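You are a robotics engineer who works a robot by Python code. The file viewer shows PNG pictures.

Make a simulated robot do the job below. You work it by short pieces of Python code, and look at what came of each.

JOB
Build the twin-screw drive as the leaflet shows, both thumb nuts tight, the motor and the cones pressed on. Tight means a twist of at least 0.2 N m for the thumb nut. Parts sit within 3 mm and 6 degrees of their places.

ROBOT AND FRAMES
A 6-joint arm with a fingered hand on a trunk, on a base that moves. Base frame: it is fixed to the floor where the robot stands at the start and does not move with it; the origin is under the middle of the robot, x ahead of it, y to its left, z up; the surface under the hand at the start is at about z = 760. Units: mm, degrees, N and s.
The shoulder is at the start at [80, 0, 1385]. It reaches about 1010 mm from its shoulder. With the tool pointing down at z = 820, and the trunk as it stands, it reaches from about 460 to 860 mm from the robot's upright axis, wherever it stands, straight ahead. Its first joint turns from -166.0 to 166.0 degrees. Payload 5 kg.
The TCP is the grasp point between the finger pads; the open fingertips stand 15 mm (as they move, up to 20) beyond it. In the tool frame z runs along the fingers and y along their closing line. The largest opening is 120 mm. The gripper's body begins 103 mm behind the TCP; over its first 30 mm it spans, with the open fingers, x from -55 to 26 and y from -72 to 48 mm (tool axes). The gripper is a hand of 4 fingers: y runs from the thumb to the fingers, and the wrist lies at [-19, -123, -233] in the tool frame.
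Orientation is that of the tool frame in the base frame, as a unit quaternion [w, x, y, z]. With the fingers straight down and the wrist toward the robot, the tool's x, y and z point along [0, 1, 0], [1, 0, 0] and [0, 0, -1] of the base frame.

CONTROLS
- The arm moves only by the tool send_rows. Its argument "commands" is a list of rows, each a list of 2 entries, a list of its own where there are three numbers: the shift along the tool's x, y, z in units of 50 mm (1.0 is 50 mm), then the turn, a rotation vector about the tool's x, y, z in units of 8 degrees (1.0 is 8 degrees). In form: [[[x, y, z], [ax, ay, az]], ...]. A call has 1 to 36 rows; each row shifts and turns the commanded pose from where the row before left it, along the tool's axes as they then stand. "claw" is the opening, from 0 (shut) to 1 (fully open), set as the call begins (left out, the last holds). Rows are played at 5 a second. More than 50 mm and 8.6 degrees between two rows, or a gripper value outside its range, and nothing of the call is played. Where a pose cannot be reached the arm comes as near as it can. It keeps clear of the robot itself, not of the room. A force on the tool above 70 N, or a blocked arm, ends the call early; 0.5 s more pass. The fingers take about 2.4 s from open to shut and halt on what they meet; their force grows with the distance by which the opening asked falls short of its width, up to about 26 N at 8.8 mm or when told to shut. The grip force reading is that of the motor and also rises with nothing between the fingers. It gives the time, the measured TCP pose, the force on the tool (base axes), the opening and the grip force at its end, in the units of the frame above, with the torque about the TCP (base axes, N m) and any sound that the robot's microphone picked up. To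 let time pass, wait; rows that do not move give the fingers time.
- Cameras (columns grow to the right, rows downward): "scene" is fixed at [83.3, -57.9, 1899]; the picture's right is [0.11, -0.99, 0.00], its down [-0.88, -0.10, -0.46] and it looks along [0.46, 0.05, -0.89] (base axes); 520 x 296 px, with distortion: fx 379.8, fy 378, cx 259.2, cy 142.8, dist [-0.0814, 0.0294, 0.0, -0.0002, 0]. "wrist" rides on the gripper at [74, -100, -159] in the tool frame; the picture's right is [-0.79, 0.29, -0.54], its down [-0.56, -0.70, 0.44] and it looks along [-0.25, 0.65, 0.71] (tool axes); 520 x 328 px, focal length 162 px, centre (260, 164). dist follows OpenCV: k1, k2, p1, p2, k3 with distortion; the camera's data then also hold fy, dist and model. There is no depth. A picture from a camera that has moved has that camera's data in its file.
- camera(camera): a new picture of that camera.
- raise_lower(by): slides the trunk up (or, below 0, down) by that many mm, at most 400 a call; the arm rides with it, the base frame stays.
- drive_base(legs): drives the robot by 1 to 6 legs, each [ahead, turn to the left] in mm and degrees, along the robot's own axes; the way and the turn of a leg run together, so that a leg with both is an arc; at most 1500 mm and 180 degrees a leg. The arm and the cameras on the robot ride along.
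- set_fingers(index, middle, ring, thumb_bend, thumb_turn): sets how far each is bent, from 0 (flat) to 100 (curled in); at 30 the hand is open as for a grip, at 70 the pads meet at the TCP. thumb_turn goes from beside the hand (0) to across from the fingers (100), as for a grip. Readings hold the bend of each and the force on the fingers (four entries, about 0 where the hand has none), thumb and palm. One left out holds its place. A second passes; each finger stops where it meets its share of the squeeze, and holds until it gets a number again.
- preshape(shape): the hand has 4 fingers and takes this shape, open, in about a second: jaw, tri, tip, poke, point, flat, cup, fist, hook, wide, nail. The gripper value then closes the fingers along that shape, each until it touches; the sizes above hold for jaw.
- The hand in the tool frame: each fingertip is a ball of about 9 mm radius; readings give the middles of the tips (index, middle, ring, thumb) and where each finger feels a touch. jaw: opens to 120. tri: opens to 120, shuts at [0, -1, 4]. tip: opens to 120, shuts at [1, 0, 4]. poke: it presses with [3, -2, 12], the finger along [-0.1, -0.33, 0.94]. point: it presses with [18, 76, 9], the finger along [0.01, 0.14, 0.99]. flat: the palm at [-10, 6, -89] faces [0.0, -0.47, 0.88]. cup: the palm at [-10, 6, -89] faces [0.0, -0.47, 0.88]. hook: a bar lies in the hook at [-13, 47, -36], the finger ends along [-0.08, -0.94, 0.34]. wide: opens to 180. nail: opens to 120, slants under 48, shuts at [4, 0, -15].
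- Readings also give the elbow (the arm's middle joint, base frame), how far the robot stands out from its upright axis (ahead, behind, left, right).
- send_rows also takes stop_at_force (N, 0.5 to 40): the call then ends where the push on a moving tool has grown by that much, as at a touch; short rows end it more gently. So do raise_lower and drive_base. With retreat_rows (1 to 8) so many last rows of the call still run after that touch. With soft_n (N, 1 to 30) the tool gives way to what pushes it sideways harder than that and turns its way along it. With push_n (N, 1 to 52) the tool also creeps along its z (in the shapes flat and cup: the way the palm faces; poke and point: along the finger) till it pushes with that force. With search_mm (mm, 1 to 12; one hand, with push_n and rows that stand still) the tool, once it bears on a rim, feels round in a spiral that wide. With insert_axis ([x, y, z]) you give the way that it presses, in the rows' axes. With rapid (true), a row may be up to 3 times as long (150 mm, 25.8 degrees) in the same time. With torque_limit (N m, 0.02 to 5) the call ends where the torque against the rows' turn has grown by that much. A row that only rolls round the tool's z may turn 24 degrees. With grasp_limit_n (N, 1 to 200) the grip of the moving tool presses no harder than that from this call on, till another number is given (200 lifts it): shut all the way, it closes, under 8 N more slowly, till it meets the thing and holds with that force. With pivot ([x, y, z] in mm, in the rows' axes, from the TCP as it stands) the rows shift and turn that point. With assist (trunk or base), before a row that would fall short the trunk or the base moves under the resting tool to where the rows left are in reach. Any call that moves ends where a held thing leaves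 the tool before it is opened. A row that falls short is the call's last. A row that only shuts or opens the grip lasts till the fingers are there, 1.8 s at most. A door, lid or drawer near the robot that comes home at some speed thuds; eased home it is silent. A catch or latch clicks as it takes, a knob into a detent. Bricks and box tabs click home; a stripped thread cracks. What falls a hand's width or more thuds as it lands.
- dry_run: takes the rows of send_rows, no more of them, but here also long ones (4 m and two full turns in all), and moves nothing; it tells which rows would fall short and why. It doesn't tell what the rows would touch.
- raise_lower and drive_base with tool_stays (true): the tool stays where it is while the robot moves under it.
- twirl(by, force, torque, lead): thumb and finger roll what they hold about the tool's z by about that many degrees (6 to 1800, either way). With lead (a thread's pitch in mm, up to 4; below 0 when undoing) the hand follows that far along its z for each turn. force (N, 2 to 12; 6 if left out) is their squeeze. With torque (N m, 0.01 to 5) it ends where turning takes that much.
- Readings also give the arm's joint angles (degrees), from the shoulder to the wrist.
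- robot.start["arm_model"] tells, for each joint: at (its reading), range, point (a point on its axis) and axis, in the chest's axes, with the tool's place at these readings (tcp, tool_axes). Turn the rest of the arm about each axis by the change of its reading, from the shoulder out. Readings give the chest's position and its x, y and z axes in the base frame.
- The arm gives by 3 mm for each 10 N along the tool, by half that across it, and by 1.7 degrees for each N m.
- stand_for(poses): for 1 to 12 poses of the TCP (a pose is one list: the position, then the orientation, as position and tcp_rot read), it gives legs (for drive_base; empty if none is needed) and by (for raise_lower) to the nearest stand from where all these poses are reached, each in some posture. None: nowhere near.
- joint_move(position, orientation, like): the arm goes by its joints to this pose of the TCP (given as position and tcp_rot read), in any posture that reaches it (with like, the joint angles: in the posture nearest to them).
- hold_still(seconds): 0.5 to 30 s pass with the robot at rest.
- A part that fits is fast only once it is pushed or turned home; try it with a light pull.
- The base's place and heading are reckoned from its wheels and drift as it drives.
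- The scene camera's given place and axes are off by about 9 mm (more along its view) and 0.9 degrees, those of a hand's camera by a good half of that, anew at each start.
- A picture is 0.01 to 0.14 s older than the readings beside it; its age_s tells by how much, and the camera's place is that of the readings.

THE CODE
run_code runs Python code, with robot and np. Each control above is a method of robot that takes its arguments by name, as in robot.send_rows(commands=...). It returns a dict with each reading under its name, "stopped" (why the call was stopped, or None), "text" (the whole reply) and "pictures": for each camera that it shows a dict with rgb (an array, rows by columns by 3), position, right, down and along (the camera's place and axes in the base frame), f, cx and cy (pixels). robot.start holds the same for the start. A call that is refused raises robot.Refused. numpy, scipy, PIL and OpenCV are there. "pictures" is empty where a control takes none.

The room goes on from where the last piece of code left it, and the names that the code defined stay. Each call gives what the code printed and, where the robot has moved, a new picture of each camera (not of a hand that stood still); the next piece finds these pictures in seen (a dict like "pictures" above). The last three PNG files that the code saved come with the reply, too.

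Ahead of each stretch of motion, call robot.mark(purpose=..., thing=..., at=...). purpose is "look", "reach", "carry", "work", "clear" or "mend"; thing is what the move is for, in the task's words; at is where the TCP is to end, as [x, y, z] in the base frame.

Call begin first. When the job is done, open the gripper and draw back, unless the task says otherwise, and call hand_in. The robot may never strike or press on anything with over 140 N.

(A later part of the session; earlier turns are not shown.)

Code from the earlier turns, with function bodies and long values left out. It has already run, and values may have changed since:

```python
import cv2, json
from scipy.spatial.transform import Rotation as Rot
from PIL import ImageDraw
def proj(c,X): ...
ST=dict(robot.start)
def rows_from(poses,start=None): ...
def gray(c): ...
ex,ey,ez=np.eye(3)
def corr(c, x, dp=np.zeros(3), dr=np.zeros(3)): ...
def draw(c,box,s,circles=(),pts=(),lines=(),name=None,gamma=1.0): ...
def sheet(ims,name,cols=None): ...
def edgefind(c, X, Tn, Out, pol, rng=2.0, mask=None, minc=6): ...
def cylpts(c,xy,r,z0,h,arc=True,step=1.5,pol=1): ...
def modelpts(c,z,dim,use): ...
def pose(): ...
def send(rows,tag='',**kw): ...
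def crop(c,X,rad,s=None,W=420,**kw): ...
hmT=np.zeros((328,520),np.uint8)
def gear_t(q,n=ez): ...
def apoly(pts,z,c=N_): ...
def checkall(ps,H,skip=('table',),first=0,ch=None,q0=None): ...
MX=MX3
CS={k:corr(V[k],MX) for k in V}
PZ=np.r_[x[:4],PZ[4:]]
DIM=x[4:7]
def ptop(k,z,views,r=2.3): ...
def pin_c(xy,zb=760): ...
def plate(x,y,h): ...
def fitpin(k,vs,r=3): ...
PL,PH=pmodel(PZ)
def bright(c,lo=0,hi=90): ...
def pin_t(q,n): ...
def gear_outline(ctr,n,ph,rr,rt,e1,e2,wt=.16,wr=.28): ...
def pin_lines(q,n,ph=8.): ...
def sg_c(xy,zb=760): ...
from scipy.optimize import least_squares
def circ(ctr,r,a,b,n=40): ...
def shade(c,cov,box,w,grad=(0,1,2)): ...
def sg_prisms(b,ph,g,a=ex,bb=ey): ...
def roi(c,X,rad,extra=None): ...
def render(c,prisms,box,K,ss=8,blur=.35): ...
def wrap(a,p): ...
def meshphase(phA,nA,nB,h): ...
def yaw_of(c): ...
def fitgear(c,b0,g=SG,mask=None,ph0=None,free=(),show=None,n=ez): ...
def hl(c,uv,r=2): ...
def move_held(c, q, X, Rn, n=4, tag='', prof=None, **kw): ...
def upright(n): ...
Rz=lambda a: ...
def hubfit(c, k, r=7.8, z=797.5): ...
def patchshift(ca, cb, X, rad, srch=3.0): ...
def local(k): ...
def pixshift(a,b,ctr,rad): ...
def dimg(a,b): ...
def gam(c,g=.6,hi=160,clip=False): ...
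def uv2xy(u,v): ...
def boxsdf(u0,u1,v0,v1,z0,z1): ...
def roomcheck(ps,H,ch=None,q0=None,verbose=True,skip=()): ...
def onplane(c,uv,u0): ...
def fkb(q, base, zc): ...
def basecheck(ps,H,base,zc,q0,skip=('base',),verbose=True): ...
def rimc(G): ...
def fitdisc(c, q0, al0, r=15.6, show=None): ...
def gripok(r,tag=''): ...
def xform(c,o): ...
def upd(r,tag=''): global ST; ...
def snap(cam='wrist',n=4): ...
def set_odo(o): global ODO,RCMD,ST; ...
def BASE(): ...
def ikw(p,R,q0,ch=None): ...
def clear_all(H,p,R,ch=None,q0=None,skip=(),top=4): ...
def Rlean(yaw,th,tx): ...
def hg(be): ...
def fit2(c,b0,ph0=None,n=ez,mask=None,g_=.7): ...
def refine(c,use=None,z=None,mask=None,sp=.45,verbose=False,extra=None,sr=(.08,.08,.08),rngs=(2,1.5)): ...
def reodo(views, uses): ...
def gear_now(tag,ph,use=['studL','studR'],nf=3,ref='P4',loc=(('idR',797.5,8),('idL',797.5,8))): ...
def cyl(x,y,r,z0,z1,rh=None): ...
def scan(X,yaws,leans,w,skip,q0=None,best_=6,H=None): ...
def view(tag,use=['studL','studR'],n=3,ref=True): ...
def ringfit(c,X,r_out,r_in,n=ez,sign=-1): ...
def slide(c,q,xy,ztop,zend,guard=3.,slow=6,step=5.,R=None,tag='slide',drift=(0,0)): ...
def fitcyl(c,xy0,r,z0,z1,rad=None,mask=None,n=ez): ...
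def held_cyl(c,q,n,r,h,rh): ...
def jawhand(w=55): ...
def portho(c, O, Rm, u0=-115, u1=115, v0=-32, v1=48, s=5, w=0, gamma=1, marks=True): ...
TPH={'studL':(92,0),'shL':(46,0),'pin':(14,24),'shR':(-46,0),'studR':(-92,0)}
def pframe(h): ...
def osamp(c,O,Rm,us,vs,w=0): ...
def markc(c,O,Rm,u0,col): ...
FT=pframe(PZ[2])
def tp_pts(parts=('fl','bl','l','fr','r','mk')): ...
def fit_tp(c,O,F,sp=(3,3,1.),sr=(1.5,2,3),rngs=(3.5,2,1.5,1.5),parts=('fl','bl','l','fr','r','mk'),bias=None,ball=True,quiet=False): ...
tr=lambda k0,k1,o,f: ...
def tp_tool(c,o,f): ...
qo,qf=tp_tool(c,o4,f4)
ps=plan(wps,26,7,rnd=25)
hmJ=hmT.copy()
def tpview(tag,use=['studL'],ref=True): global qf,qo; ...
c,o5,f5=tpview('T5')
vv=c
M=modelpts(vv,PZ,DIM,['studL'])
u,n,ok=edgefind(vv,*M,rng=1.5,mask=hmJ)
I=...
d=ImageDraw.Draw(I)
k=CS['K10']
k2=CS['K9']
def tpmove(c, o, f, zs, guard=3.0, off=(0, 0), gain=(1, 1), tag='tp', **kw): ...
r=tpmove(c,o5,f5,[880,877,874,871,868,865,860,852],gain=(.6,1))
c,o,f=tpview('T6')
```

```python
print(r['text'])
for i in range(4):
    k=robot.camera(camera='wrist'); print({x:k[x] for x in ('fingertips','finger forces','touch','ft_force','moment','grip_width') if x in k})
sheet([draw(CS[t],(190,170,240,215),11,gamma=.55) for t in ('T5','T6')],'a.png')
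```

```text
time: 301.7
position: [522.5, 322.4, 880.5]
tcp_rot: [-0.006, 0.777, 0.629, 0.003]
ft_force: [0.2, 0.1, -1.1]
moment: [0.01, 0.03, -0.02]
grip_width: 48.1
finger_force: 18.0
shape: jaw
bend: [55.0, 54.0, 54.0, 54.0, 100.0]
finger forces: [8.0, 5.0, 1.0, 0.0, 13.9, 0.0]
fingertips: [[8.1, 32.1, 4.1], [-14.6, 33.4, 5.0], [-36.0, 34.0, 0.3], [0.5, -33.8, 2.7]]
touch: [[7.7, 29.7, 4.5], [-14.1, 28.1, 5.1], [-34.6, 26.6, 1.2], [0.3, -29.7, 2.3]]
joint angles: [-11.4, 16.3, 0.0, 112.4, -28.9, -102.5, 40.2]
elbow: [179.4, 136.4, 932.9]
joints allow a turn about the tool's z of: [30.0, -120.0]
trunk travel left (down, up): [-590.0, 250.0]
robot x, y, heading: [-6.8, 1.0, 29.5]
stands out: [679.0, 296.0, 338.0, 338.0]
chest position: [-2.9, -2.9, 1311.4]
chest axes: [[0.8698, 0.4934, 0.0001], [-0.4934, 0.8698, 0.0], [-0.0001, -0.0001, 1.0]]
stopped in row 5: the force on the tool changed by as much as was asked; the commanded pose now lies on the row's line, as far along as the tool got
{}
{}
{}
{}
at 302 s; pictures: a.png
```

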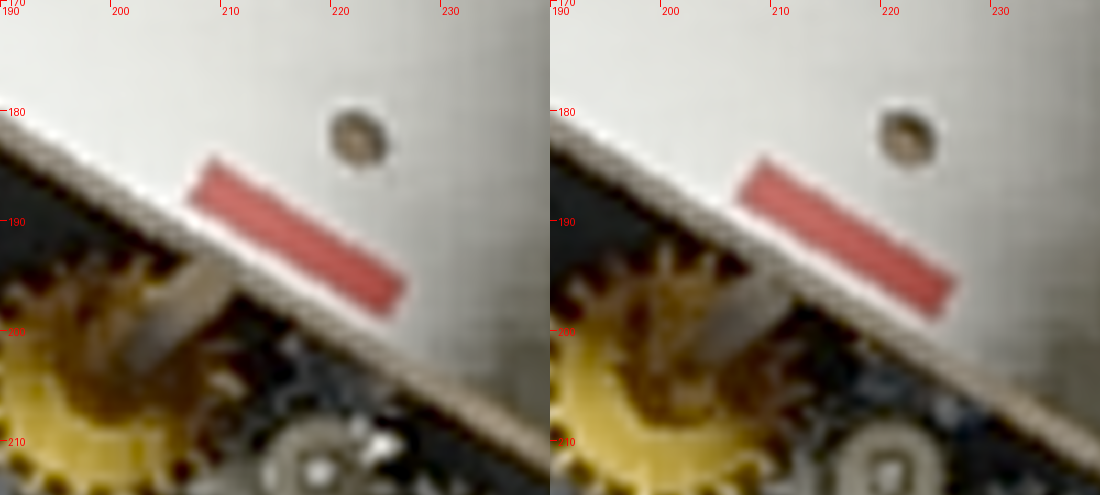

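```python
L=[]
for k in ['J7','J8','J9','K1','K2','K3','K4','K5','K6','K7','K9','K10','T1']:
    v=CS[k]
    for s in ('shL','shR'):
        X=np.r_[PL[s],871]; u=proj(v,X)
        if (u>8).all() and u[0]<512 and u[1]<320 and hmT[int(u[1]),int(u[0])]==0: L.append((float(np.linalg.norm(X-v['position'])),k,s,'d' in v))
L.sort(); print(L)
ims=[]
for _,k,s,_r in L[:12]:
    I=crop(CS[k],(*PL[s],869),7,W=290,gamma=.7,lines=[[np.r_[PL[s],z] for z in (860,873)]],circles=[((*PL[s],870),3,None,(0,255,255,90))]); ImageDraw.Draw(I).text((200,275),k+' '+s,fill=(255,255,0)); ims.append(I)
sheet(ims,'a.png',cols=4)
```

```text
[(160.65421722416318, 'K5', 'shR', True), (175.4584115898189, 'K2', 'shR', True), (176.77880593626637, 'K3', 'shR', True), (192.15810897497678, 'K4', 'shR', True), (197.9508379970564, 'K1', 'shR', True), (200.65294658298865, 'K5', 'shL', True), (204.36178410563153, 'K10', 'shL', True), (226.29138047135083, 'K4', 'shL', True), (253.9151365626274, 'K2', 'shL', True), (255.3411537386493, 'K3', 'shL', True), (271.2630641975466, 'K1', 'shL', True), (277.44721139882427, 'K10', 'shR', True), (290.09269960845705, 'K9', 'shR', True)]
at 302 s; pictures: a.png
```

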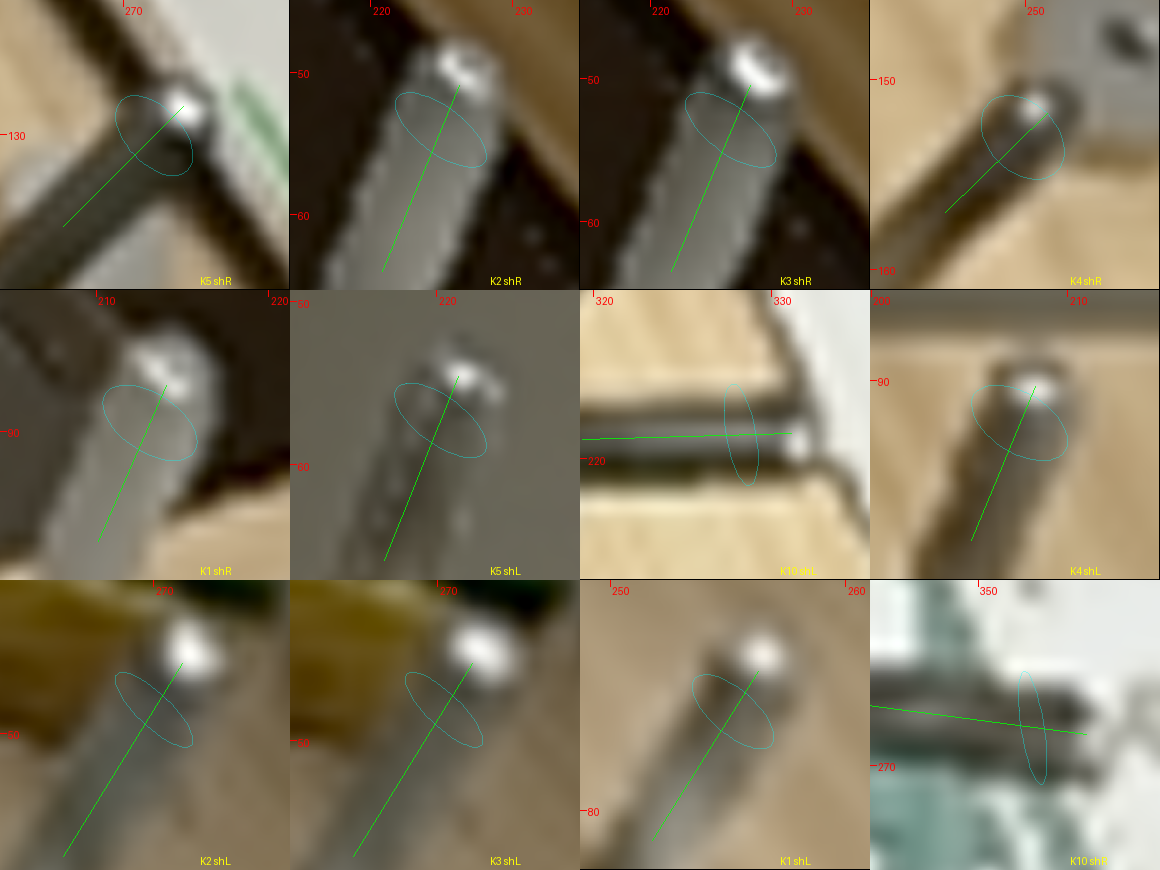

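```python
def shaft_obs(v,s,zr):
    xy=np.array(PL[s]); M=cylpts(v,xy,3,zr[0],zr[1]-zr[0],arc=False,step=1.,pol=0)
    u,n,ok=edgefind(v,*M,rng=1.6,mask=hmT,minc=8)
    e=((u-proj(v,M[0]))*n).sum(1); sc=np.linalg.norm(proj(v,M[0]+M[2])-proj(v,M[0]),axis=1)
    scn=((proj(v,M[0]+M[2])-proj(v,M[0]))*n).sum(1); e=e/scn
    a,b=e[0::2][ok[0::2]],e[1::2][ok[1::2]]
    if len(a)<4 or len(b)<4: return None
    return M[2][0][:2],(np.median(a)-np.median(b))/2,3+(np.median(a)+np.median(b))/2,a.std(),b.std()
for s in ('shL','shR'):
  for zr in ((850,870),(805,830)):
    A=[];B=[]
    for k in ['J7','J8','J9','K1','K2','K3','K4','K5','K6','K7','K9','K10']:
        if s=='shR' and k[0]=='J': continue
        o_=shaft_obs(CS[k],s,zr)
        if o_ is None: continue
        w=np.r_[o_[0],0]@FT; print(s,zr,k,w[:2].round(2),'off %.2f r %.2f sd %.2f %.2f'%o_[1:])
        if max(o_[3:])<.5: A.append(w[:2]); B.append(o_[1])
    if len(A)>1: print('  =>',np.linalg.lstsq(np.array(A),np.array(B),rcond=None)[0].round(2))
```

```text
shL (850, 870) K1 [0.32 0.95] off 0.18 r 2.81 sd 0.74 0.20
shL (850, 870) K2 [0.33 0.95] off 0.06 r 2.76 sd 0.51 0.35
shL (850, 870) K3 [0.33 0.95] off 0.25 r 2.80 sd 0.55 0.28
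shL (850, 870) K4 [-0.73  0.69] off 0.21 r 2.77 sd 0.07 0.11
shL (850, 870) K5 [-0.72  0.69] off 0.19 r 2.86 sd 0.45 0.13
  => [-1.17 -0.94]
shL (805, 830) K1 [0.32 0.95] off 0.13 r 2.81 sd 0.50 0.22
shL (805, 830) K2 [0.33 0.95] off 0.30 r 2.98 sd 0.65 0.51
shL (805, 830) K3 [0.33 0.95] off 0.44 r 2.93 sd 0.37 0.25
shL (805, 830) K4 [-0.73  0.69] off 0.30 r 3.17 sd 0.17 1.18
shL (805, 830) K5 [-0.72  0.69] off 0.38 r 3.17 sd 0.16 0.62
shR (850, 870) K1 [0.48 0.88] off -0.00 r 3.10 sd 0.41 0.33
shR (850, 870) K2 [0.5  0.87] off 0.19 r 3.20 sd 0.08 0.09
shR (850, 870) K3 [0.5  0.87] off 0.27 r 3.22 sd 0.09 0.09
shR (850, 870) K4 [-0.97  0.23] off -0.05 r 2.73 sd 0.09 0.07
shR (850, 870) K5 [-0.97  0.24] off 0.31 r 2.81 sd 0.08 0.10
shR (850, 870) K9 [-0.49 -0.87] off 0.21 r 2.88 sd 0.59 0.61
shR (850, 870) K10 [-0.48 -0.88] off 0.31 r 2.80 sd 0.16 0.18
  => [-0.11  0.1 ]
shR (805, 830) K1 [0.48 0.88] off 0.39 r 2.88 sd 0.82 0.28
shR (805, 830) K2 [0.5  0.87] off 0.51 r 2.99 sd 0.47 0.51
shR (805, 830) K3 [0.5  0.87] off 0.43 r 2.95 sd 0.41 0.68
shR (805, 830) K4 [-0.97  0.23] off -0.04 r 3.17 sd 0.65 0.73
shR (805, 830) K5 [-0.97  0.24] off 0.81 r 2.34 sd 0.84 0.90
shR (805, 830) K9 [-0.49 -0.87] off 0.24 r 3.17 sd 0.44 0.59
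shR (805, 830) K10 [-0.48 -0.88] off 0.05 r 3.18 sd 0.55 0.46
at 302 s; pictures: none, as the robot has not moved
```

```python
r=tpmove(c,o,f,[875.3,874.5,873.4,872.3,872.3,872.3,872.3],guard=None,gain=(.3,1),claw=40/120)
print([l for l in r['text'].split('\n') if 'mean' in l])
c,o,f=tpview('T7')
sheet([draw(CS[t],(190,170,240,215),11,gamma=.55) for t in ('T6','T7')],'a.png')
```

```text
turn [-0.12 -0.29  0.49] first [-0.28 -0.22  0.99]
t 303.2 p [519.19 328.05 876.9 ] ypr [-10.8  -0.4   0.4] F [0.5, 0.5, -0.5] M [0.07, -0.01, -0.01] w 46.6 gf 17.5 stop None
[10.2, 5.8, 1.2, 0.0, 17.0, 0.0] [[8.1, 32.3, 4.9], [-14.6, 33.4, 5.0], [-36.3, 32.9, -0.3], [0.5, -33.8, 2.7]]
['mean force: [-0.2, 0.18, -0.23]']
refine [-0.39  1.68  0.1   0.03  0.01  0.07] 86 med px 0.14
d [ 0.14 -1.23  0.86 -1.7   3.02 -0.01] sd [0.14 0.18 0.27 0.27 0.2  0.11] {np.str_('fl'): (25, -0.1), np.str_('bl'): (37, -0.06), np.str_('l'): (21, 0.01), np.str_('fr'): (16, 0.02), np.str_('r'): (17, 0.01), np.str_('ml'): (2, 0.23), np.str_('mr'): (1, 0.5)}
studL [ 1.4000e-01 -8.9000e-01  8.7715e+02]; shL [ 2.3000e-01 -9.2000e-01  8.7484e+02]; pin [ 2.6000e-01 -9.5000e-01  8.7375e+02]; shR [ 4.0000e-01 -9.7000e-01  8.7021e+02]; studR [ 4.900e-01 -9.900e-01  8.679e+02];
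at 303 s; pictures: scene, wrist, a.png
```

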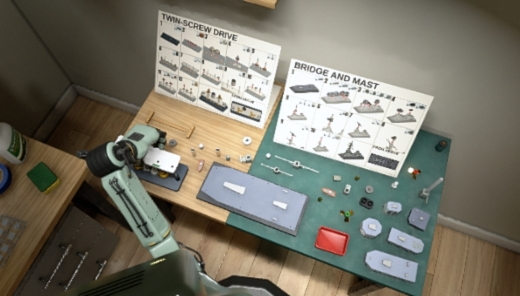

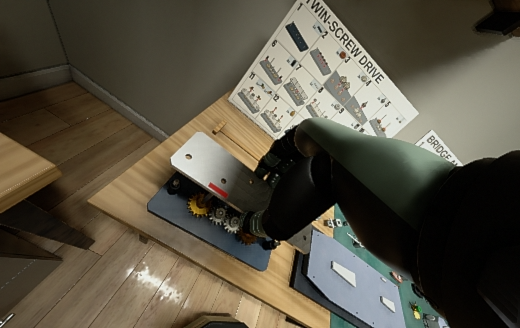

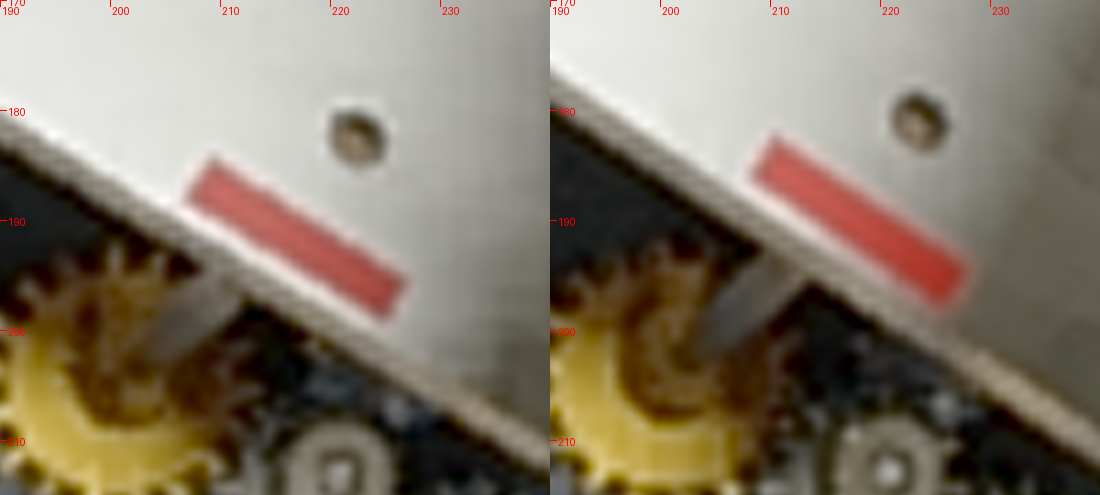

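```python
def rep(o,f):
    np.set_printoptions(suppress=True)
    print('; '.join('%s %s'%(k,((o+f@[*v,-5]-np.r_[PL[k],0])@FT).round(2)) for k,v in TPH.items()))
for it in range(2):
    o,f=fit_tp(c,o,f,sp=(2,2,1),sr=(1.5,2,2),rngs=(2,1.5,1.5),parts=('fl','bl','l','fr','r')); rep(o,f)
qo,qf=tp_tool(c,o,f); print(qo,qf)
sheet([portho(c,o,f,s=5,gamma=.7),draw(c,(140,125,330,275),6,gamma=.7)],'a.png',cols=1)
for t in ('T5','T6','T7'):
    v=CS[t]; xy=np.array(PL['shL']); M=cylpts(v,xy,3,803,25,arc=False,step=1.,pol=0)
    # mean profile across the left shaft
    w=M[2][0]; zs=np.arange(812,830,1.); ss=np.arange(-6,6.1,.5)
    X=np.r_[xy,0]+zs[:,None,None]*ez+ss[None,:,None]*w; u=proj(v,X).astype(np.float32)-.5
    im=cv2.remap(np.asarray(v['rgb'],np.float32),u[...,0],u[...,1],cv2.INTER_CUBIC); print(t,(w@FT).round(2),im[...,2].mean(0).round().astype(int))
```

```text
d [-0.36 -0.43  0.78  0.2   0.61  0.28] sd [0.24 0.32 0.55 0.5  0.39 0.19] {np.str_('fl'): (28, -0.04), np.str_('bl'): (37, 0.09), np.str_('l'): (21, 0.03), np.str_('fr'): (15, 0.04), np.str_('r'): (17, -0.01)}
studL [ -0.26  -1.82 878.88]; shL [ -0.14  -1.61 876.08]; pin [  0.03  -1.48 874.58]; shR [  0.09  -1.2  870.49]; studR [  0.2   -0.99 867.69]
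d [-0.13 -0.21  0.36  0.31  0.24  0.11] sd [0.23 0.32 0.55 0.49 0.38 0.19] {np.str_('fl'): (28, -0.03), np.str_('bl'): (37, 0.07), np.str_('l'): (21, 0.03), np.str_('fr'): (15, 0.02), np.str_('r'): (17, 0.02)}
studL [ -0.42  -2.25 879.61]; shL [ -0.29  -1.95 876.62]; pin [ -0.05  -1.75 874.86]; shR [ -0.03  -1.35 870.65]; studR [  0.09  -1.04 867.66]
[  1.30707011 -15.12506702  -1.51044811] [[ 0.99709425 -0.03105023 -0.05724467]
 [ 0.03108284  0.99915501 -0.00978233]
 [-0.05807049 -0.00836658 -0.99803171]]
T5 [-0.98 -0.21  0.  ] [ 2  1  3  9 15 20 24 28 29 30 30 31 32 35 36 37 35 31 23 13  4  0 -1  0
  1]
T6 [-0.97 -0.23  0.  ] [ 6  4  3  3  4  7 11 16 20 22 23 22 23 23 25 26 26 26 25 19 10  3  0 -1
  0]
T7 [-0.97 -0.22  0.  ] [ 5  3  1  0 -1  1  5 12 19 22 22 21 20 20 21 22 23 22 19 13  6  2  0  0
  0]
at 303 s; pictures: a.png
```

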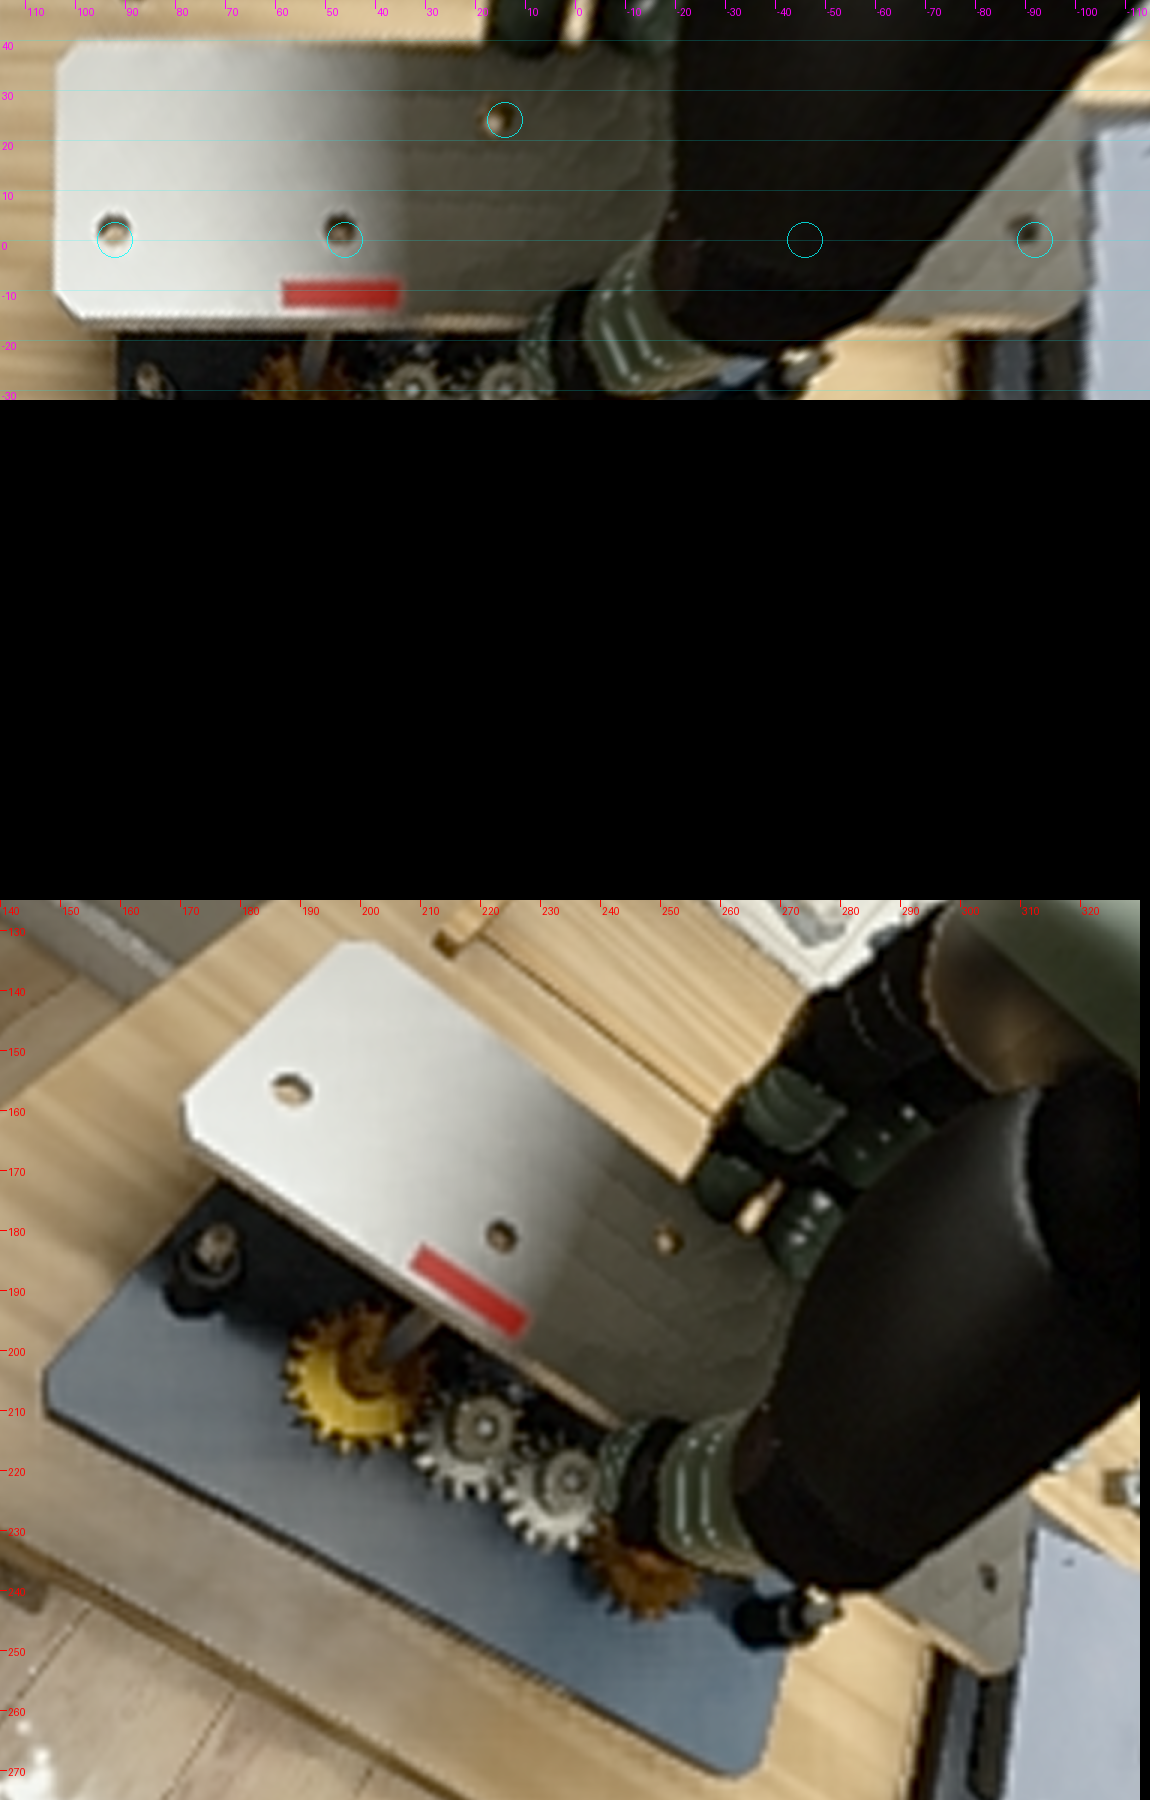

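```python
def fit_tp2(c,O,F,sp=(2,2,.7),sr=(.7,3,2)):
    # first the edges that cannot be mistaken (mark, back, ends), then all with a short range
    o,f=fit_tp(c,O,F,sp=sp,sr=sr,rngs=(4,3,2),parts=('bl','l','r','mk'),quiet=True)
    return fit_tp(c,o,f,sp=sp,sr=sr,rngs=(1.2,1.2))
k6=CS['T6']; q6o,q6f=np.array([2.0,-12.5,.4]),None
o6,f6=fit_tp2(k6,np.r_[PZ[:2],879.4],FT); rep(o6,f6)
o,f=fit_tp2(c,*tr(k6,c,o6,f6)); rep(o,f); qo,qf=tp_tool(c,o,f); print(tp_tool(k6,o6,f6)); print(qo,qf)
sheet([portho(k6,o6,f6,s=5,gamma=.7),portho(c,o,f,s=5,gamma=.7)],'a.png',cols=1)
```

```text
d [-0.1  -0.23  0.12 -0.27  0.12  0.19] sd [0.13 0.19 0.25 0.25 0.19 0.12] {np.str_('fl'): (33, -0.05), np.str_('bl'): (37, 0.02), np.str_('l'): (21, 0.0), np.str_('fr'): (6, 0.03), np.str_('r'): (17, -0.02), np.str_('mt'): (10, -0.34), np.str_('ml'): (2, 0.13), np.str_('mr'): (2, 0.23)}
studL [  0.3    0.73 874.5 ]; shL [  0.3    0.94 874.36]; pin [  0.41   1.07 873.7 ]; shR [  0.3    1.35 874.07]; studR [  0.3    1.56 873.92]
d [-0.26 -0.17  0.44 -0.11  0.33  0.59] sd [0.14 0.24 0.3  0.29 0.21 0.14] {np.str_('fl'): (32, -0.06), np.str_('bl'): (37, 0.17), np.str_('l'): (21, -0.0), np.str_('fr'): (6, 0.2), np.str_('r'): (17, -0.08), np.str_('mt'): (10, -0.31), np.str_('ml'): (2, 0.17), np.str_('mr'): (2, 0.52)}
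studL [  0.18   0.85 877.36]; shL [  0.25   0.83 875.01]; pin [  0.33   0.8  872.65]; shR [  0.4    0.79 870.32]; studR [  0.47   0.77 867.97]
(array([  1.4928934 , -12.21444176,   0.64624898]), array([[ 0.99949238, -0.02480548,  0.00877621],
       [ 0.02466699,  0.99954614,  0.01826582],
       [ 0.00923407,  0.01805235, -0.99973883]]))
[  1.75561593 -12.44068716  -0.52839681] [[ 0.99797769 -0.03633588 -0.04527661]
 [ 0.03803592  0.99864952  0.03342234]
 [-0.04410313  0.0350632  -0.99836303]]
at 303 s; pictures: a.png
```

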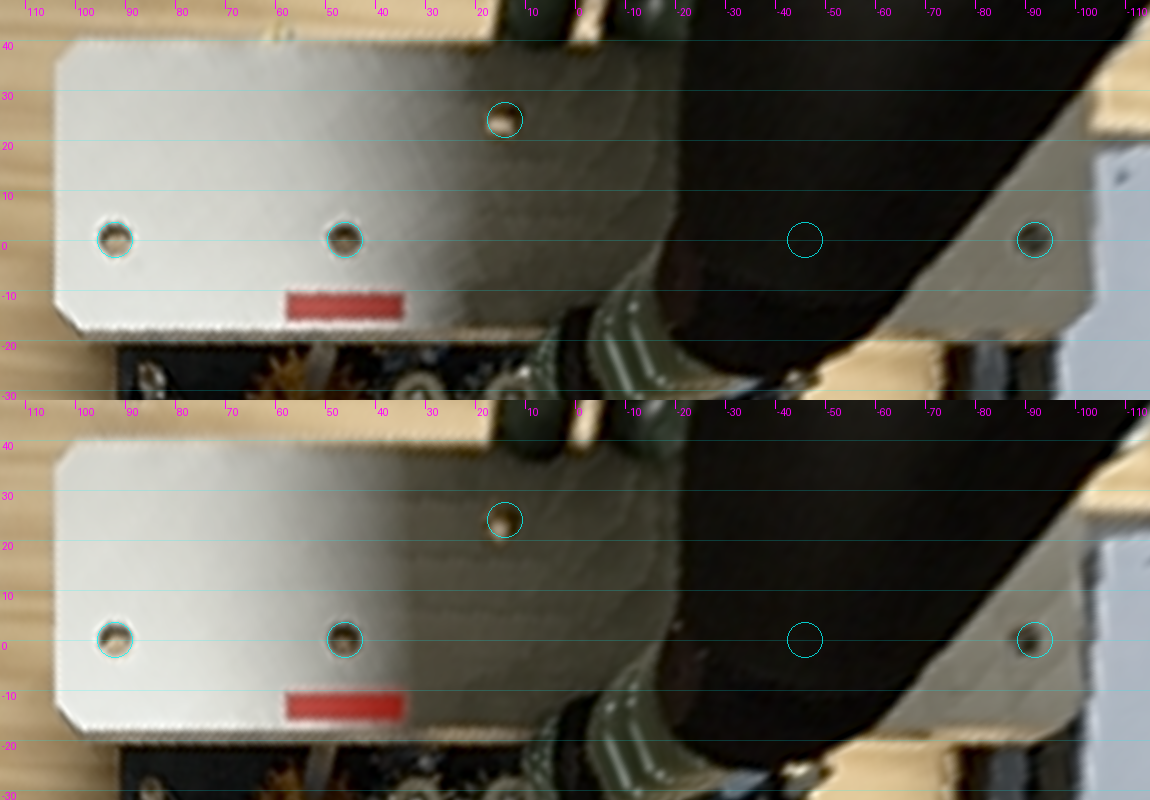

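```python
def tpview(tag,use=['studL'],ref=True):
    global qo,qf
    c=corr(snap(n=3),MX)
    if ref: c=refine(c,use=use,mask=hmJ,sp=np.array([1.,1.,.6]),sr=(.1,.1,.4),rngs=(2.5,2,1.5))
    CS[tag]=c; o,f=fit_tp2(c,c['tcp']+c['Rt']@qo,c['Rt']@qf); qo,qf=tp_tool(c,o,f); rep(o,f)
    print('in tool',qo.round(2),'tilts',np.degrees([qf[2,0],qf[2,1],qf[1,0]]).round(2)); return c,o,f
def nudge(L,tag='nudge',**kw):
    pm,Rm=pose(); r=send(rows_from([(pm+FT@np.array(d,float),Rm) for d in L]),tag,**kw)
    print(r['finger forces'],[l for l in r['text'].split('\n') if 'mean' in l]); return r
r=nudge([(0,0,1.2),(-.3,-.9,1.2),(-.3,-.9,1.2),(-.3,-.9,0),(-.3,-.9,-.5),(-.3,-.9,-.5),(-.3,-.9,-.5)])
c,o,f=tpview('T8')
portho(c,o,f,s=5,gamma=.7).save('a.png')
```

```text
t 304.7 p [516.98 328.42 877.2 ] ypr [-10.8  -0.4   0.4] F [0.8, 0.7, -0.5] M [0.04, 0.0, -0.02] w 46.6 gf 18.6 stop None
[10.2, 5.9, 1.0, 0.1, 16.9, 0.0] ['mean force: [-0.01, 0.02, -0.27]']
refine [-0.18  0.99  0.13  0.03  0.    0.11] 86 med px 0.13
d [-0.19 -1.02  0.61 -0.08  0.41  0.04] sd [0.14 0.22 0.3  0.27 0.21 0.13] {np.str_('fl'): (26, -0.01), np.str_('bl'): (37, 0.04), np.str_('l'): (21, -0.07), np.str_('fr'): (12, -0.09), np.str_('r'): (17, -0.15), np.str_('mt'): (9, -0.51), np.str_('ml'): (2, 0.05)}
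studL [ -0.3   -2.13 880.14]; shL [ -0.17  -2.66 876.89]; pin [ -0.27  -3.05 873.53]; shR [  0.1   -3.72 870.39]; studR [  0.23  -4.24 867.14]
in tool [  1.43 -14.43  -2.23] tilts [-3.58  2.94  2.84]
at 305 s; pictures: scene, wrist, a.png
```

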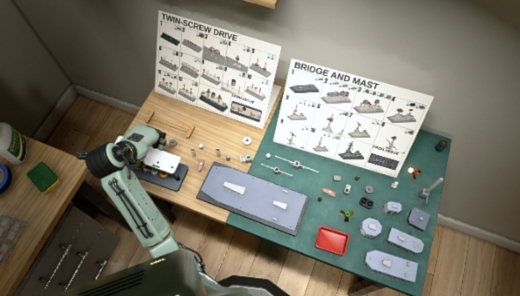

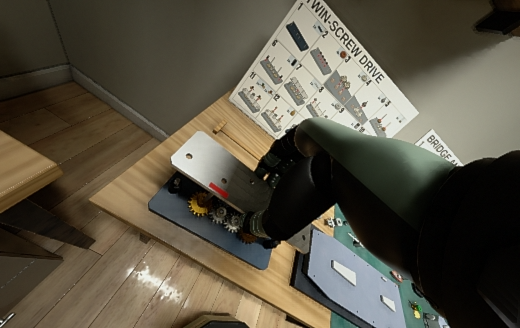

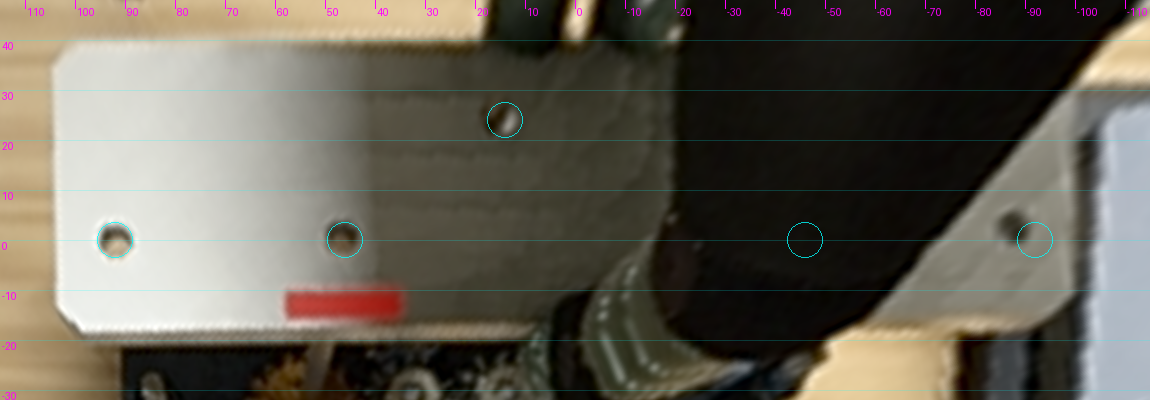

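```python
sheet([draw(CS[t],(280,215,325,260),12,gamma=.8) for t in ('T7','T8')],'a.png')
sheet([draw(CS[t],(165,125,275,235),5.5,gamma=.6) for t in ('T6','T8')],'b.png')
print(ST['text'])
```

```text
time: 304.7
position: [521.0, 322.1, 877.2]
tcp_rot: [0.0, 0.775, 0.632, 0.005]
ft_force: [0.8, 0.7, -0.5]
mean force: [-0.01, 0.02, -0.27]
moment: [0.04, 0.0, -0.02]
grip_width: 46.6
finger_force: 18.6
shape: jaw
bend: [54.0, 54.0, 55.0, 54.0, 100.0]
finger forces: [10.2, 5.9, 1.0, 0.1, 16.9, 0.0]
fingertips: [[8.1, 32.3, 4.9], [-14.6, 33.4, 5.0], [-35.7, 31.7, 0.3], [0.5, -33.8, 2.7]]
touch: [[7.8, 28.8, 4.7], [-13.7, 28.4, 5.1], [-35.4, 27.5, 3.9], [-0.2, -29.5, 3.4]]
joint angles: [-11.9, 15.7, 0.0, 112.5, -29.4, -101.6, 40.2]
elbow: [177.0, 131.5, 930.5]
joints allow a turn about the tool's z of: [30.0, -120.0]
trunk travel left (down, up): [-590.0, 250.0]
robot x, y, heading: [-6.8, 0.9, 29.5]
stands out: [677.0, 296.0, 338.0, 338.0]
chest position: [-2.6, -2.8, 1311.4]
chest axes: [[0.8698, 0.4934, -0.0001], [-0.4934, 0.8698, 0.0], [0.0001, 0.0, 1.0]]
at 305 s; pictures: a.png, b.png
```

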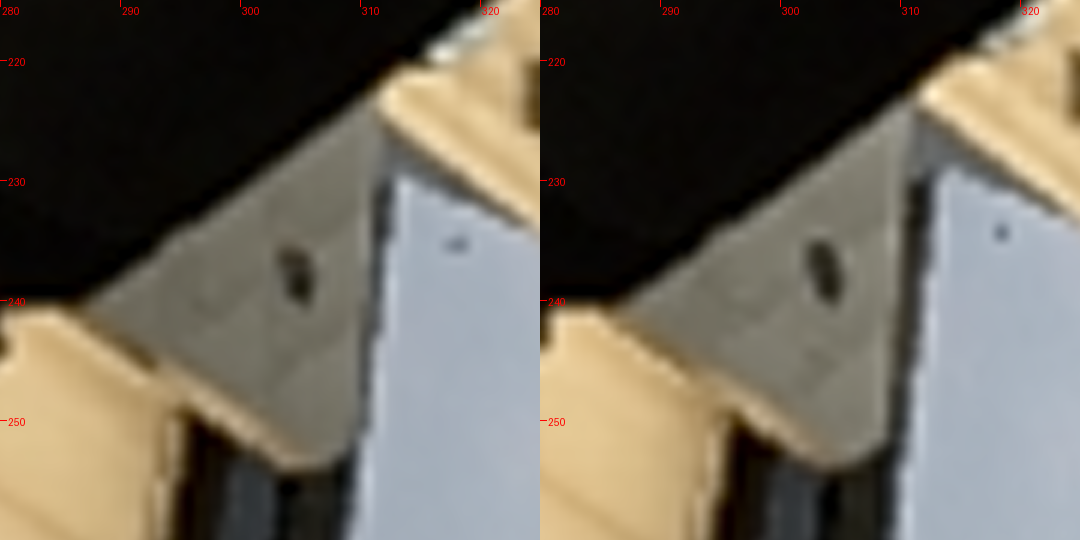

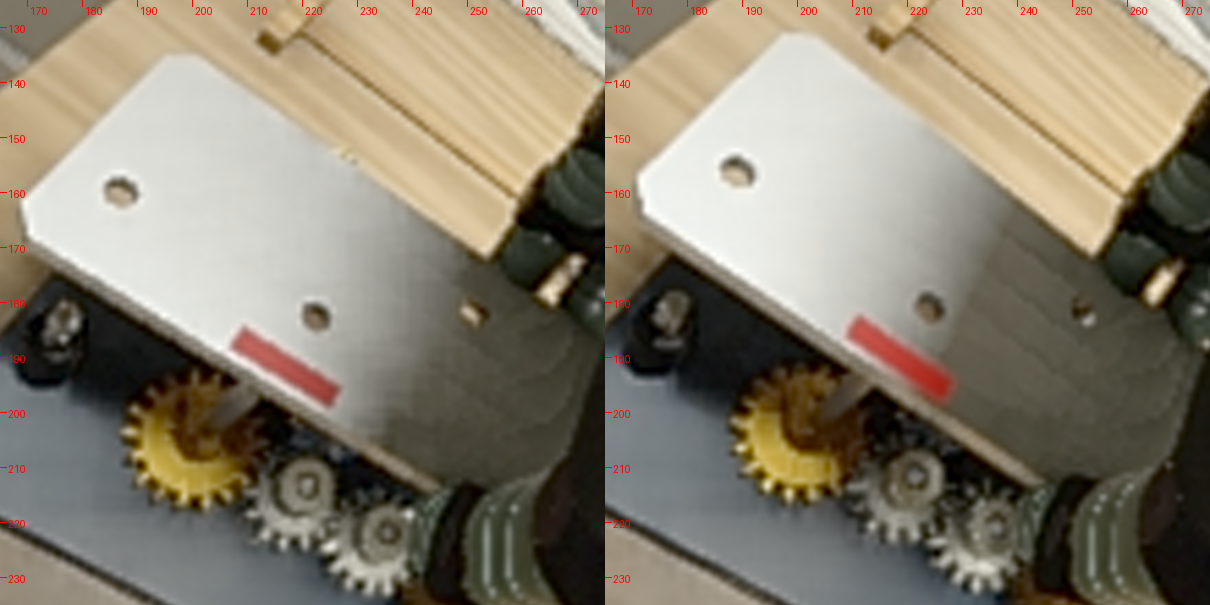

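```python
def pnp_tp(c,O,F,pts,sp=(1.5,1.5,1.),sr=(1.5,4,2)):
    X=np.array([[*TPH[k],0] for k in pts],float); U=np.array(list(pts.values()))
    def fr(d): return O+F@d[:3],Rot.from_rotvec(F@np.radians(d[3:])).as_matrix()@F
    def f(d):
        o,f_=fr(d); return np.r_[((proj(c,o+X@f_.T)-U)/.25).ravel(),d[:3]/sp,d[3:]/sr]
    s=least_squares(f,np.zeros(6)); print('pnp',s.x.round(2),(s.fun[:-6]*.25).round(2)); return fr(s.x)
out=[]
for t,pts in (('T7',{'studL':(188.6,156.6),'shL':(223.6,181.1),'pin':(251.7,181.7),'studR':(304.6,238.0)}),('T8',{'studL':(189.0,156.3),'shL':(224.0,181.0),'pin':(252.0,181.7),'studR':(303.6,237.6)})):
    v=CS[t]; o,f=pnp_tp(v,*tr(k6,v,o6,f6),pts); rep(o,f)
    o,f=fit_tp(v,o,f,sp=(1,1,.7),sr=(1,1,1),rngs=(.9,.9)); rep(o,f); qo,qf=tp_tool(v,o,f); print('in tool',qo.round(2),'tilts',np.degrees([qf[2,0],qf[2,1],qf[1,0]]).round(2), v['tcp'])
    out.append(portho(v,o,f,s=5,gamma=.7))
sheet(out,'a.png',cols=1)
```

```text
pnp [ 0.33  0.26  0.04  0.79  3.69 -0.43] [ 0.03  0.05  0.01  0.11 -0.03 -0.24 -0.01  0.08]
studL [  0.27   0.97 877.22]; shL [  0.37   1.15 874.37]; pin [  0.57   1.26 871.74]; shR [  0.57   1.49 868.68]; studR [  0.67   1.67 865.84]
d [-0.1   0.11  0.02  0.16  0.09  0.13] sd [0.12 0.22 0.32 0.28 0.19 0.11] {np.str_('fl'): (30, -0.07), np.str_('bl'): (37, 0.07), np.str_('l'): (21, 0.01), np.str_('fr'): (14, 0.06), np.str_('r'): (6, -0.03), np.str_('mt'): (10, -0.28), np.str_('ml'): (2, 0.05), np.str_('mr'): (2, 0.51)}
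studL [  0.16   0.87 877.37]; shL [  0.27   1.15 874.46]; pin [  0.53   1.33 871.71]; shR [  0.48   1.7  868.63]; studR [  0.58   1.97 865.71]
in tool [  1.71 -11.84   0.6 ] tilts [-3.24  1.99  1.82] [518.90920092 329.45487094 877.17991901]
pnp [ 0.12  0.39 -0.05  0.46  4.94  0.01] [ 0.04  0.02  0.06  0.19 -0.13 -0.33  0.02  0.11]
studL [ -0.03  -1.53 878.54]; shL [  0.15  -0.99 874.63]; pin [  0.6   -0.62 871.43]; shR [  0.5    0.09 866.81]; studR [  0.68   0.63 862.9 ]
d [-0.08 -0.16  0.33  0.86 -0.18 -0.19] sd [0.11 0.21 0.3  0.28 0.2  0.12] {np.str_('fl'): (26, -0.04), np.str_('bl'): (36, 0.13), np.str_('l'): (21, 0.0), np.str_('fr'): (11, 0.07), np.str_('r'): (17, -0.07), np.str_('mt'): (9, -0.26), np.str_('ml'): (2, 0.02)}
studL [ -0.13  -1.46 878.57]; shL [  0.03  -1.07 874.81]; pin [  0.42  -0.81 871.34]; shR [  0.36  -0.28 867.29]; studR [  0.53   0.11 863.52]
in tool [  1.49 -11.98   0.37] tilts [-4.22  2.36  1.69] [517.01449391 329.84547668 876.4623985 ]
at 305 s; pictures: a.png
```

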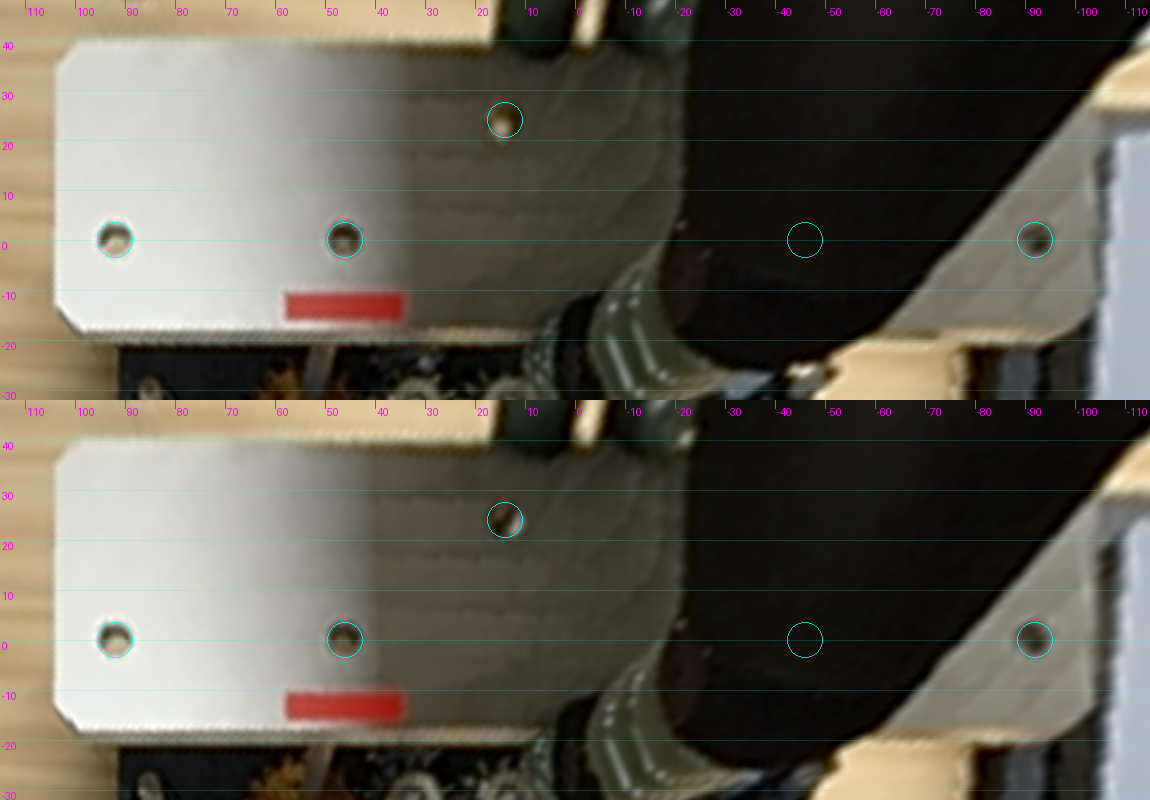

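```python
def tap(dl,yaw,zs,guard=1.3,tilt=0,roll=0,piv=(0,0),tag='tap',**kw):
    # dl: shift in the base plate's frame; turns about the point piv of the held plate
    pm,Rm=pose(); dR=Rot.from_rotvec(np.radians(yaw*ez+tilt*FT[:,1]+roll*FT[:,0])).as_matrix(); a=o+f@[*piv,-5]-c['tcp']
    ps=[(pm+[0,0,zs[0]],Rm)]+[(pm+a-dR@a+FT@[*dl,z],dR@Rm) for z in zs[1:]]
    if guard: kw['stop_at_force']=guard
    r=send(rows_from(ps),tag,**kw); print(r['finger forces'],r['touch']); return r
def holes_auto(c,o,f):
    # dark spot of the right stud hole, searched along the tilt
    best_=None; g=gray(c).astype(np.float32)
    for dz in np.arange(-8,8.1,.25):
      for dv in np.arange(-2,2.1,.5):
        X=o+f@[-92,dv,dz]; ring=proj(c,X+np.array([[np.cos(a),np.sin(a),0] for a in np.arange(0,6.28,.5)])@f.T*5.2)-.5; inn=proj(c,X+np.array([[np.cos(a),np.sin(a),0] for a in np.arange(0,6.28,.8)])@f.T*1.6)-.5
        sm=lambda u:cv2.remap(g,u[None,:,0].astype(np.float32),u[None,:,1].astype(np.float32),cv2.INTER_LINEAR)[0]
        sc=abs(sm(ring).mean()-sm(inn).mean())-1.0*sm(ring).std()
        if best_ is None or sc>best_[0]: best_=(sc,dz,dv,proj(c,X))
    return best_
def tpview(tag,use=['studL'],ref=True):
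    global qo,qf
    c=corr(snap(n=3),MX)
    if ref: c=refine(c,use=use,mask=hmJ,sp=np.array([1.,1.,.6]),sr=(.1,.1,.4),rngs=(2.5,2,1.5))
    CS[tag]=c; o,f=c['tcp']+c['Rt']@qo,c['Rt']@qf; b=holes_auto(c,o,f); print('right hole',np.round(b[:3],1),b[3].round(1))
    if b[0]>4: f=Rot.from_rotvec(np.cross(-f[:,0],f[:,2])*b[1]/92).as_matrix()@f
    o,f=fit_tp(c,o,f,sp=(1,1,.6),sr=(1,.5,1),rngs=(2,1.5),parts=('bl','l','mk'),quiet=True)
    o,f=fit_tp(c,o,f,sp=(1,1,.6),sr=(1,1,1),rngs=(.9,.9)); qo,qf=tp_tool(c,o,f); rep(o,f)
    print('in tool',qo.round(2),'tilts',np.degrees([qf[2,0],qf[2,1],qf[1,0]]).round(2)); return c,o,f
r=tap((.1,0),-.54,[2.2,2.2,2.2,1,0,-1,-2,-3.5,-5,-7])
c,o,f=tpview('T9')
portho(c,o,f,s=5,gamma=.7).save('a.png')
```

```text
t 307.0 p [516.88 328.22 869.3 ] ypr [-11.3  -0.3   0.4] F [0.3, 0.1, -2.0] M [-0.01, -0.04, 0.0] w 46.3 gf 18.8 stop None
[9.7, 5.6, 2.4, 0.1, 17.2, 0.0] [[7.7, 28.1, 4.6], [-13.7, 27.6, 4.9], [-35.0, 26.5, 3.9], [0.0, -29.4, 3.2]]
refine [ 0.68  0.31  0.25 -0.   -0.01  0.11] 79 med px 0.14
right hole [64.7  0.2  0. ] [304.1 238. ]
d [ 0.01 -0.18  0.21 -0.46 -0.22  0.09] sd [0.12 0.21 0.29 0.27 0.2  0.12] {np.str_('fl'): (28, -0.06), np.str_('bl'): (36, -0.02), np.str_('l'): (21, 0.01), np.str_('fr'): (14, -0.03), np.str_('r'): (17, 0.0), np.str_('mt'): (10, -0.31), np.str_('ml'): (2, -0.04)}
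studL [ -0.27  -0.05 870.22]; shL [ -0.15  -0.03 866.98]; pin [  0.03  -0.04 863.69]; shR [  0.11   0.01 860.49]; studR [  0.23   0.03 857.25]
in tool [  1.58 -12.21   0.33] tilts [-3.67  2.67  1.64]
at 307 s; pictures: scene, wrist, a.png
```

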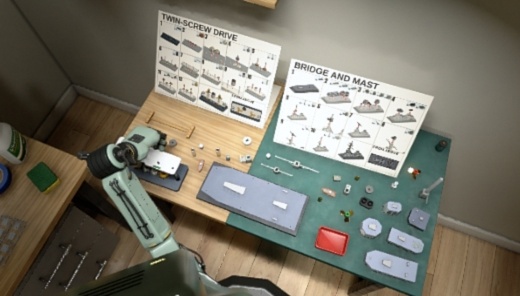

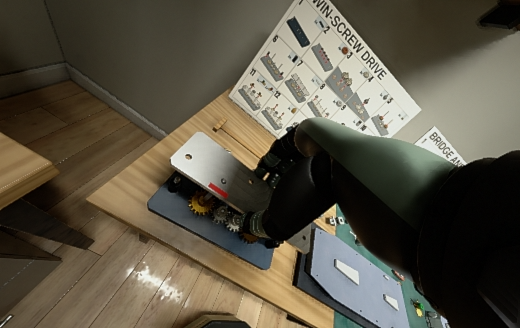

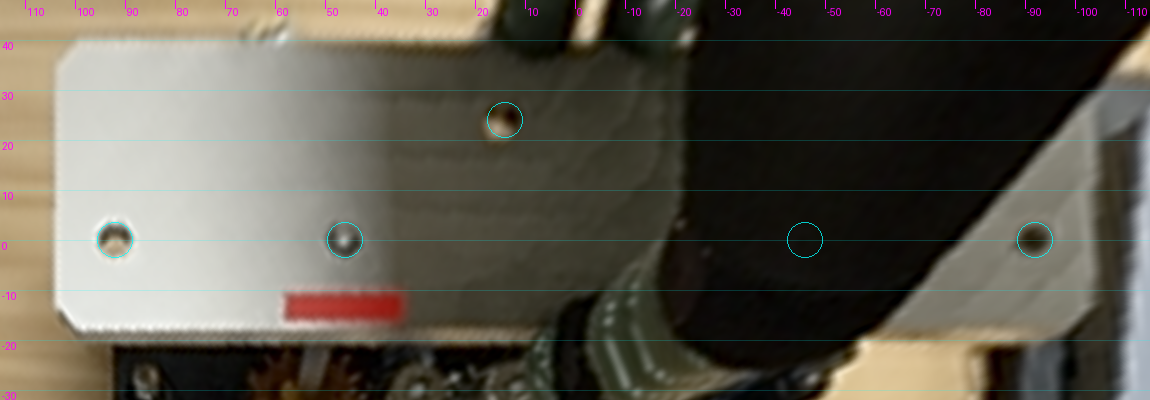

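```python
def tpmove(c,o,f,zs,guard=3.,off=(0,0),gain=(1,1),fr=None,tag='tp',**kw):
    pm,Rm=pose(); rv=Rot.from_matrix(FT@f.T).as_rotvec()*[gain[0],gain[0],gain[1]]; ps=[]; a=o+f@[0,0,-5]-c['tcp']
    fr=list(fr or [])+[1]*len(zs)
    for z,k in zip(zs,fr):
        dR=Rot.from_rotvec(rv*k).as_matrix(); X=np.r_[PZ[:2],z]+FT@[*off,0]
        ps.append((pm+(X-dR@a-c['tcp']),dR@Rm))
    print('turn',np.degrees(rv).round(2),'first',(ps[0][0]-pm).round(2))
    if guard: kw['stop_at_force']=guard
    checkall(ps[-1:],jawhand(55),skip=('top',))
    r=send(rows_from(ps),tag,**kw); print(r['finger forces'],r['touch']); return r
r=tpmove(c,o,f,[860,855,850,845,840,835,830,825,821],guard=3,fr=[.35,.7,1])
c,o,f=tpview('T10')
sheet([portho(c,o,f,s=5,gamma=.7),draw(c,(140,125,330,300),6,gamma=.7)],'a.png',cols=1)
```

```text
turn [-4.49 -1.54 -0.12] first [-0.04  0.16 -3.51]
ik 0.0 j6 96 n 1 pinions:17
t 309.3 p [518.77 329.35 827.6 ] ypr [-11.2  -2.6  -3.7] F [0.9, 0.6, -1.2] M [0.03, 0.0, -0.01] w 46.3 gf 18.1 stop None
[9.8, 5.4, 2.2, 0.0, 17.5, 0.0] [[8.4, 27.7, 5.5], [-14.2, 28.1, 4.6], [-35.3, 26.2, 4.0], [0.6, -30.0, 3.2]]
refine [ 0.39  0.28  0.04  0.   -0.    0.11] 70 med px 0.15
right hole [55.9 -0.5  0.5] [304.1 237.7]
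d [ 0.   -0.04  0.07 -0.74 -0.24  0.23] sd [0.1  0.19 0.26 0.26 0.17 0.1 ] {np.str_('fl'): (29, -0.07), np.str_('bl'): (33, -0.05), np.str_('l'): (21, 0.02), np.str_('fr'): (17, 0.05), np.str_('r'): (17, 0.02), np.str_('mt'): (10, -0.32), np.str_('ml'): (2, 0.07), np.str_('mr'): (2, 0.25)}
studL [  0.4    1.07 821.81]; shL [  0.42   1.15 821.73]; pin [  0.48   1.2  821.8 ]; shR [  0.46   1.31 821.57]; studR [  0.48   1.39 821.49]
in tool [  1.67 -12.05   0.54] tilts [-3.67  2.24  1.65]
at 309 s; pictures: scene, wrist
```

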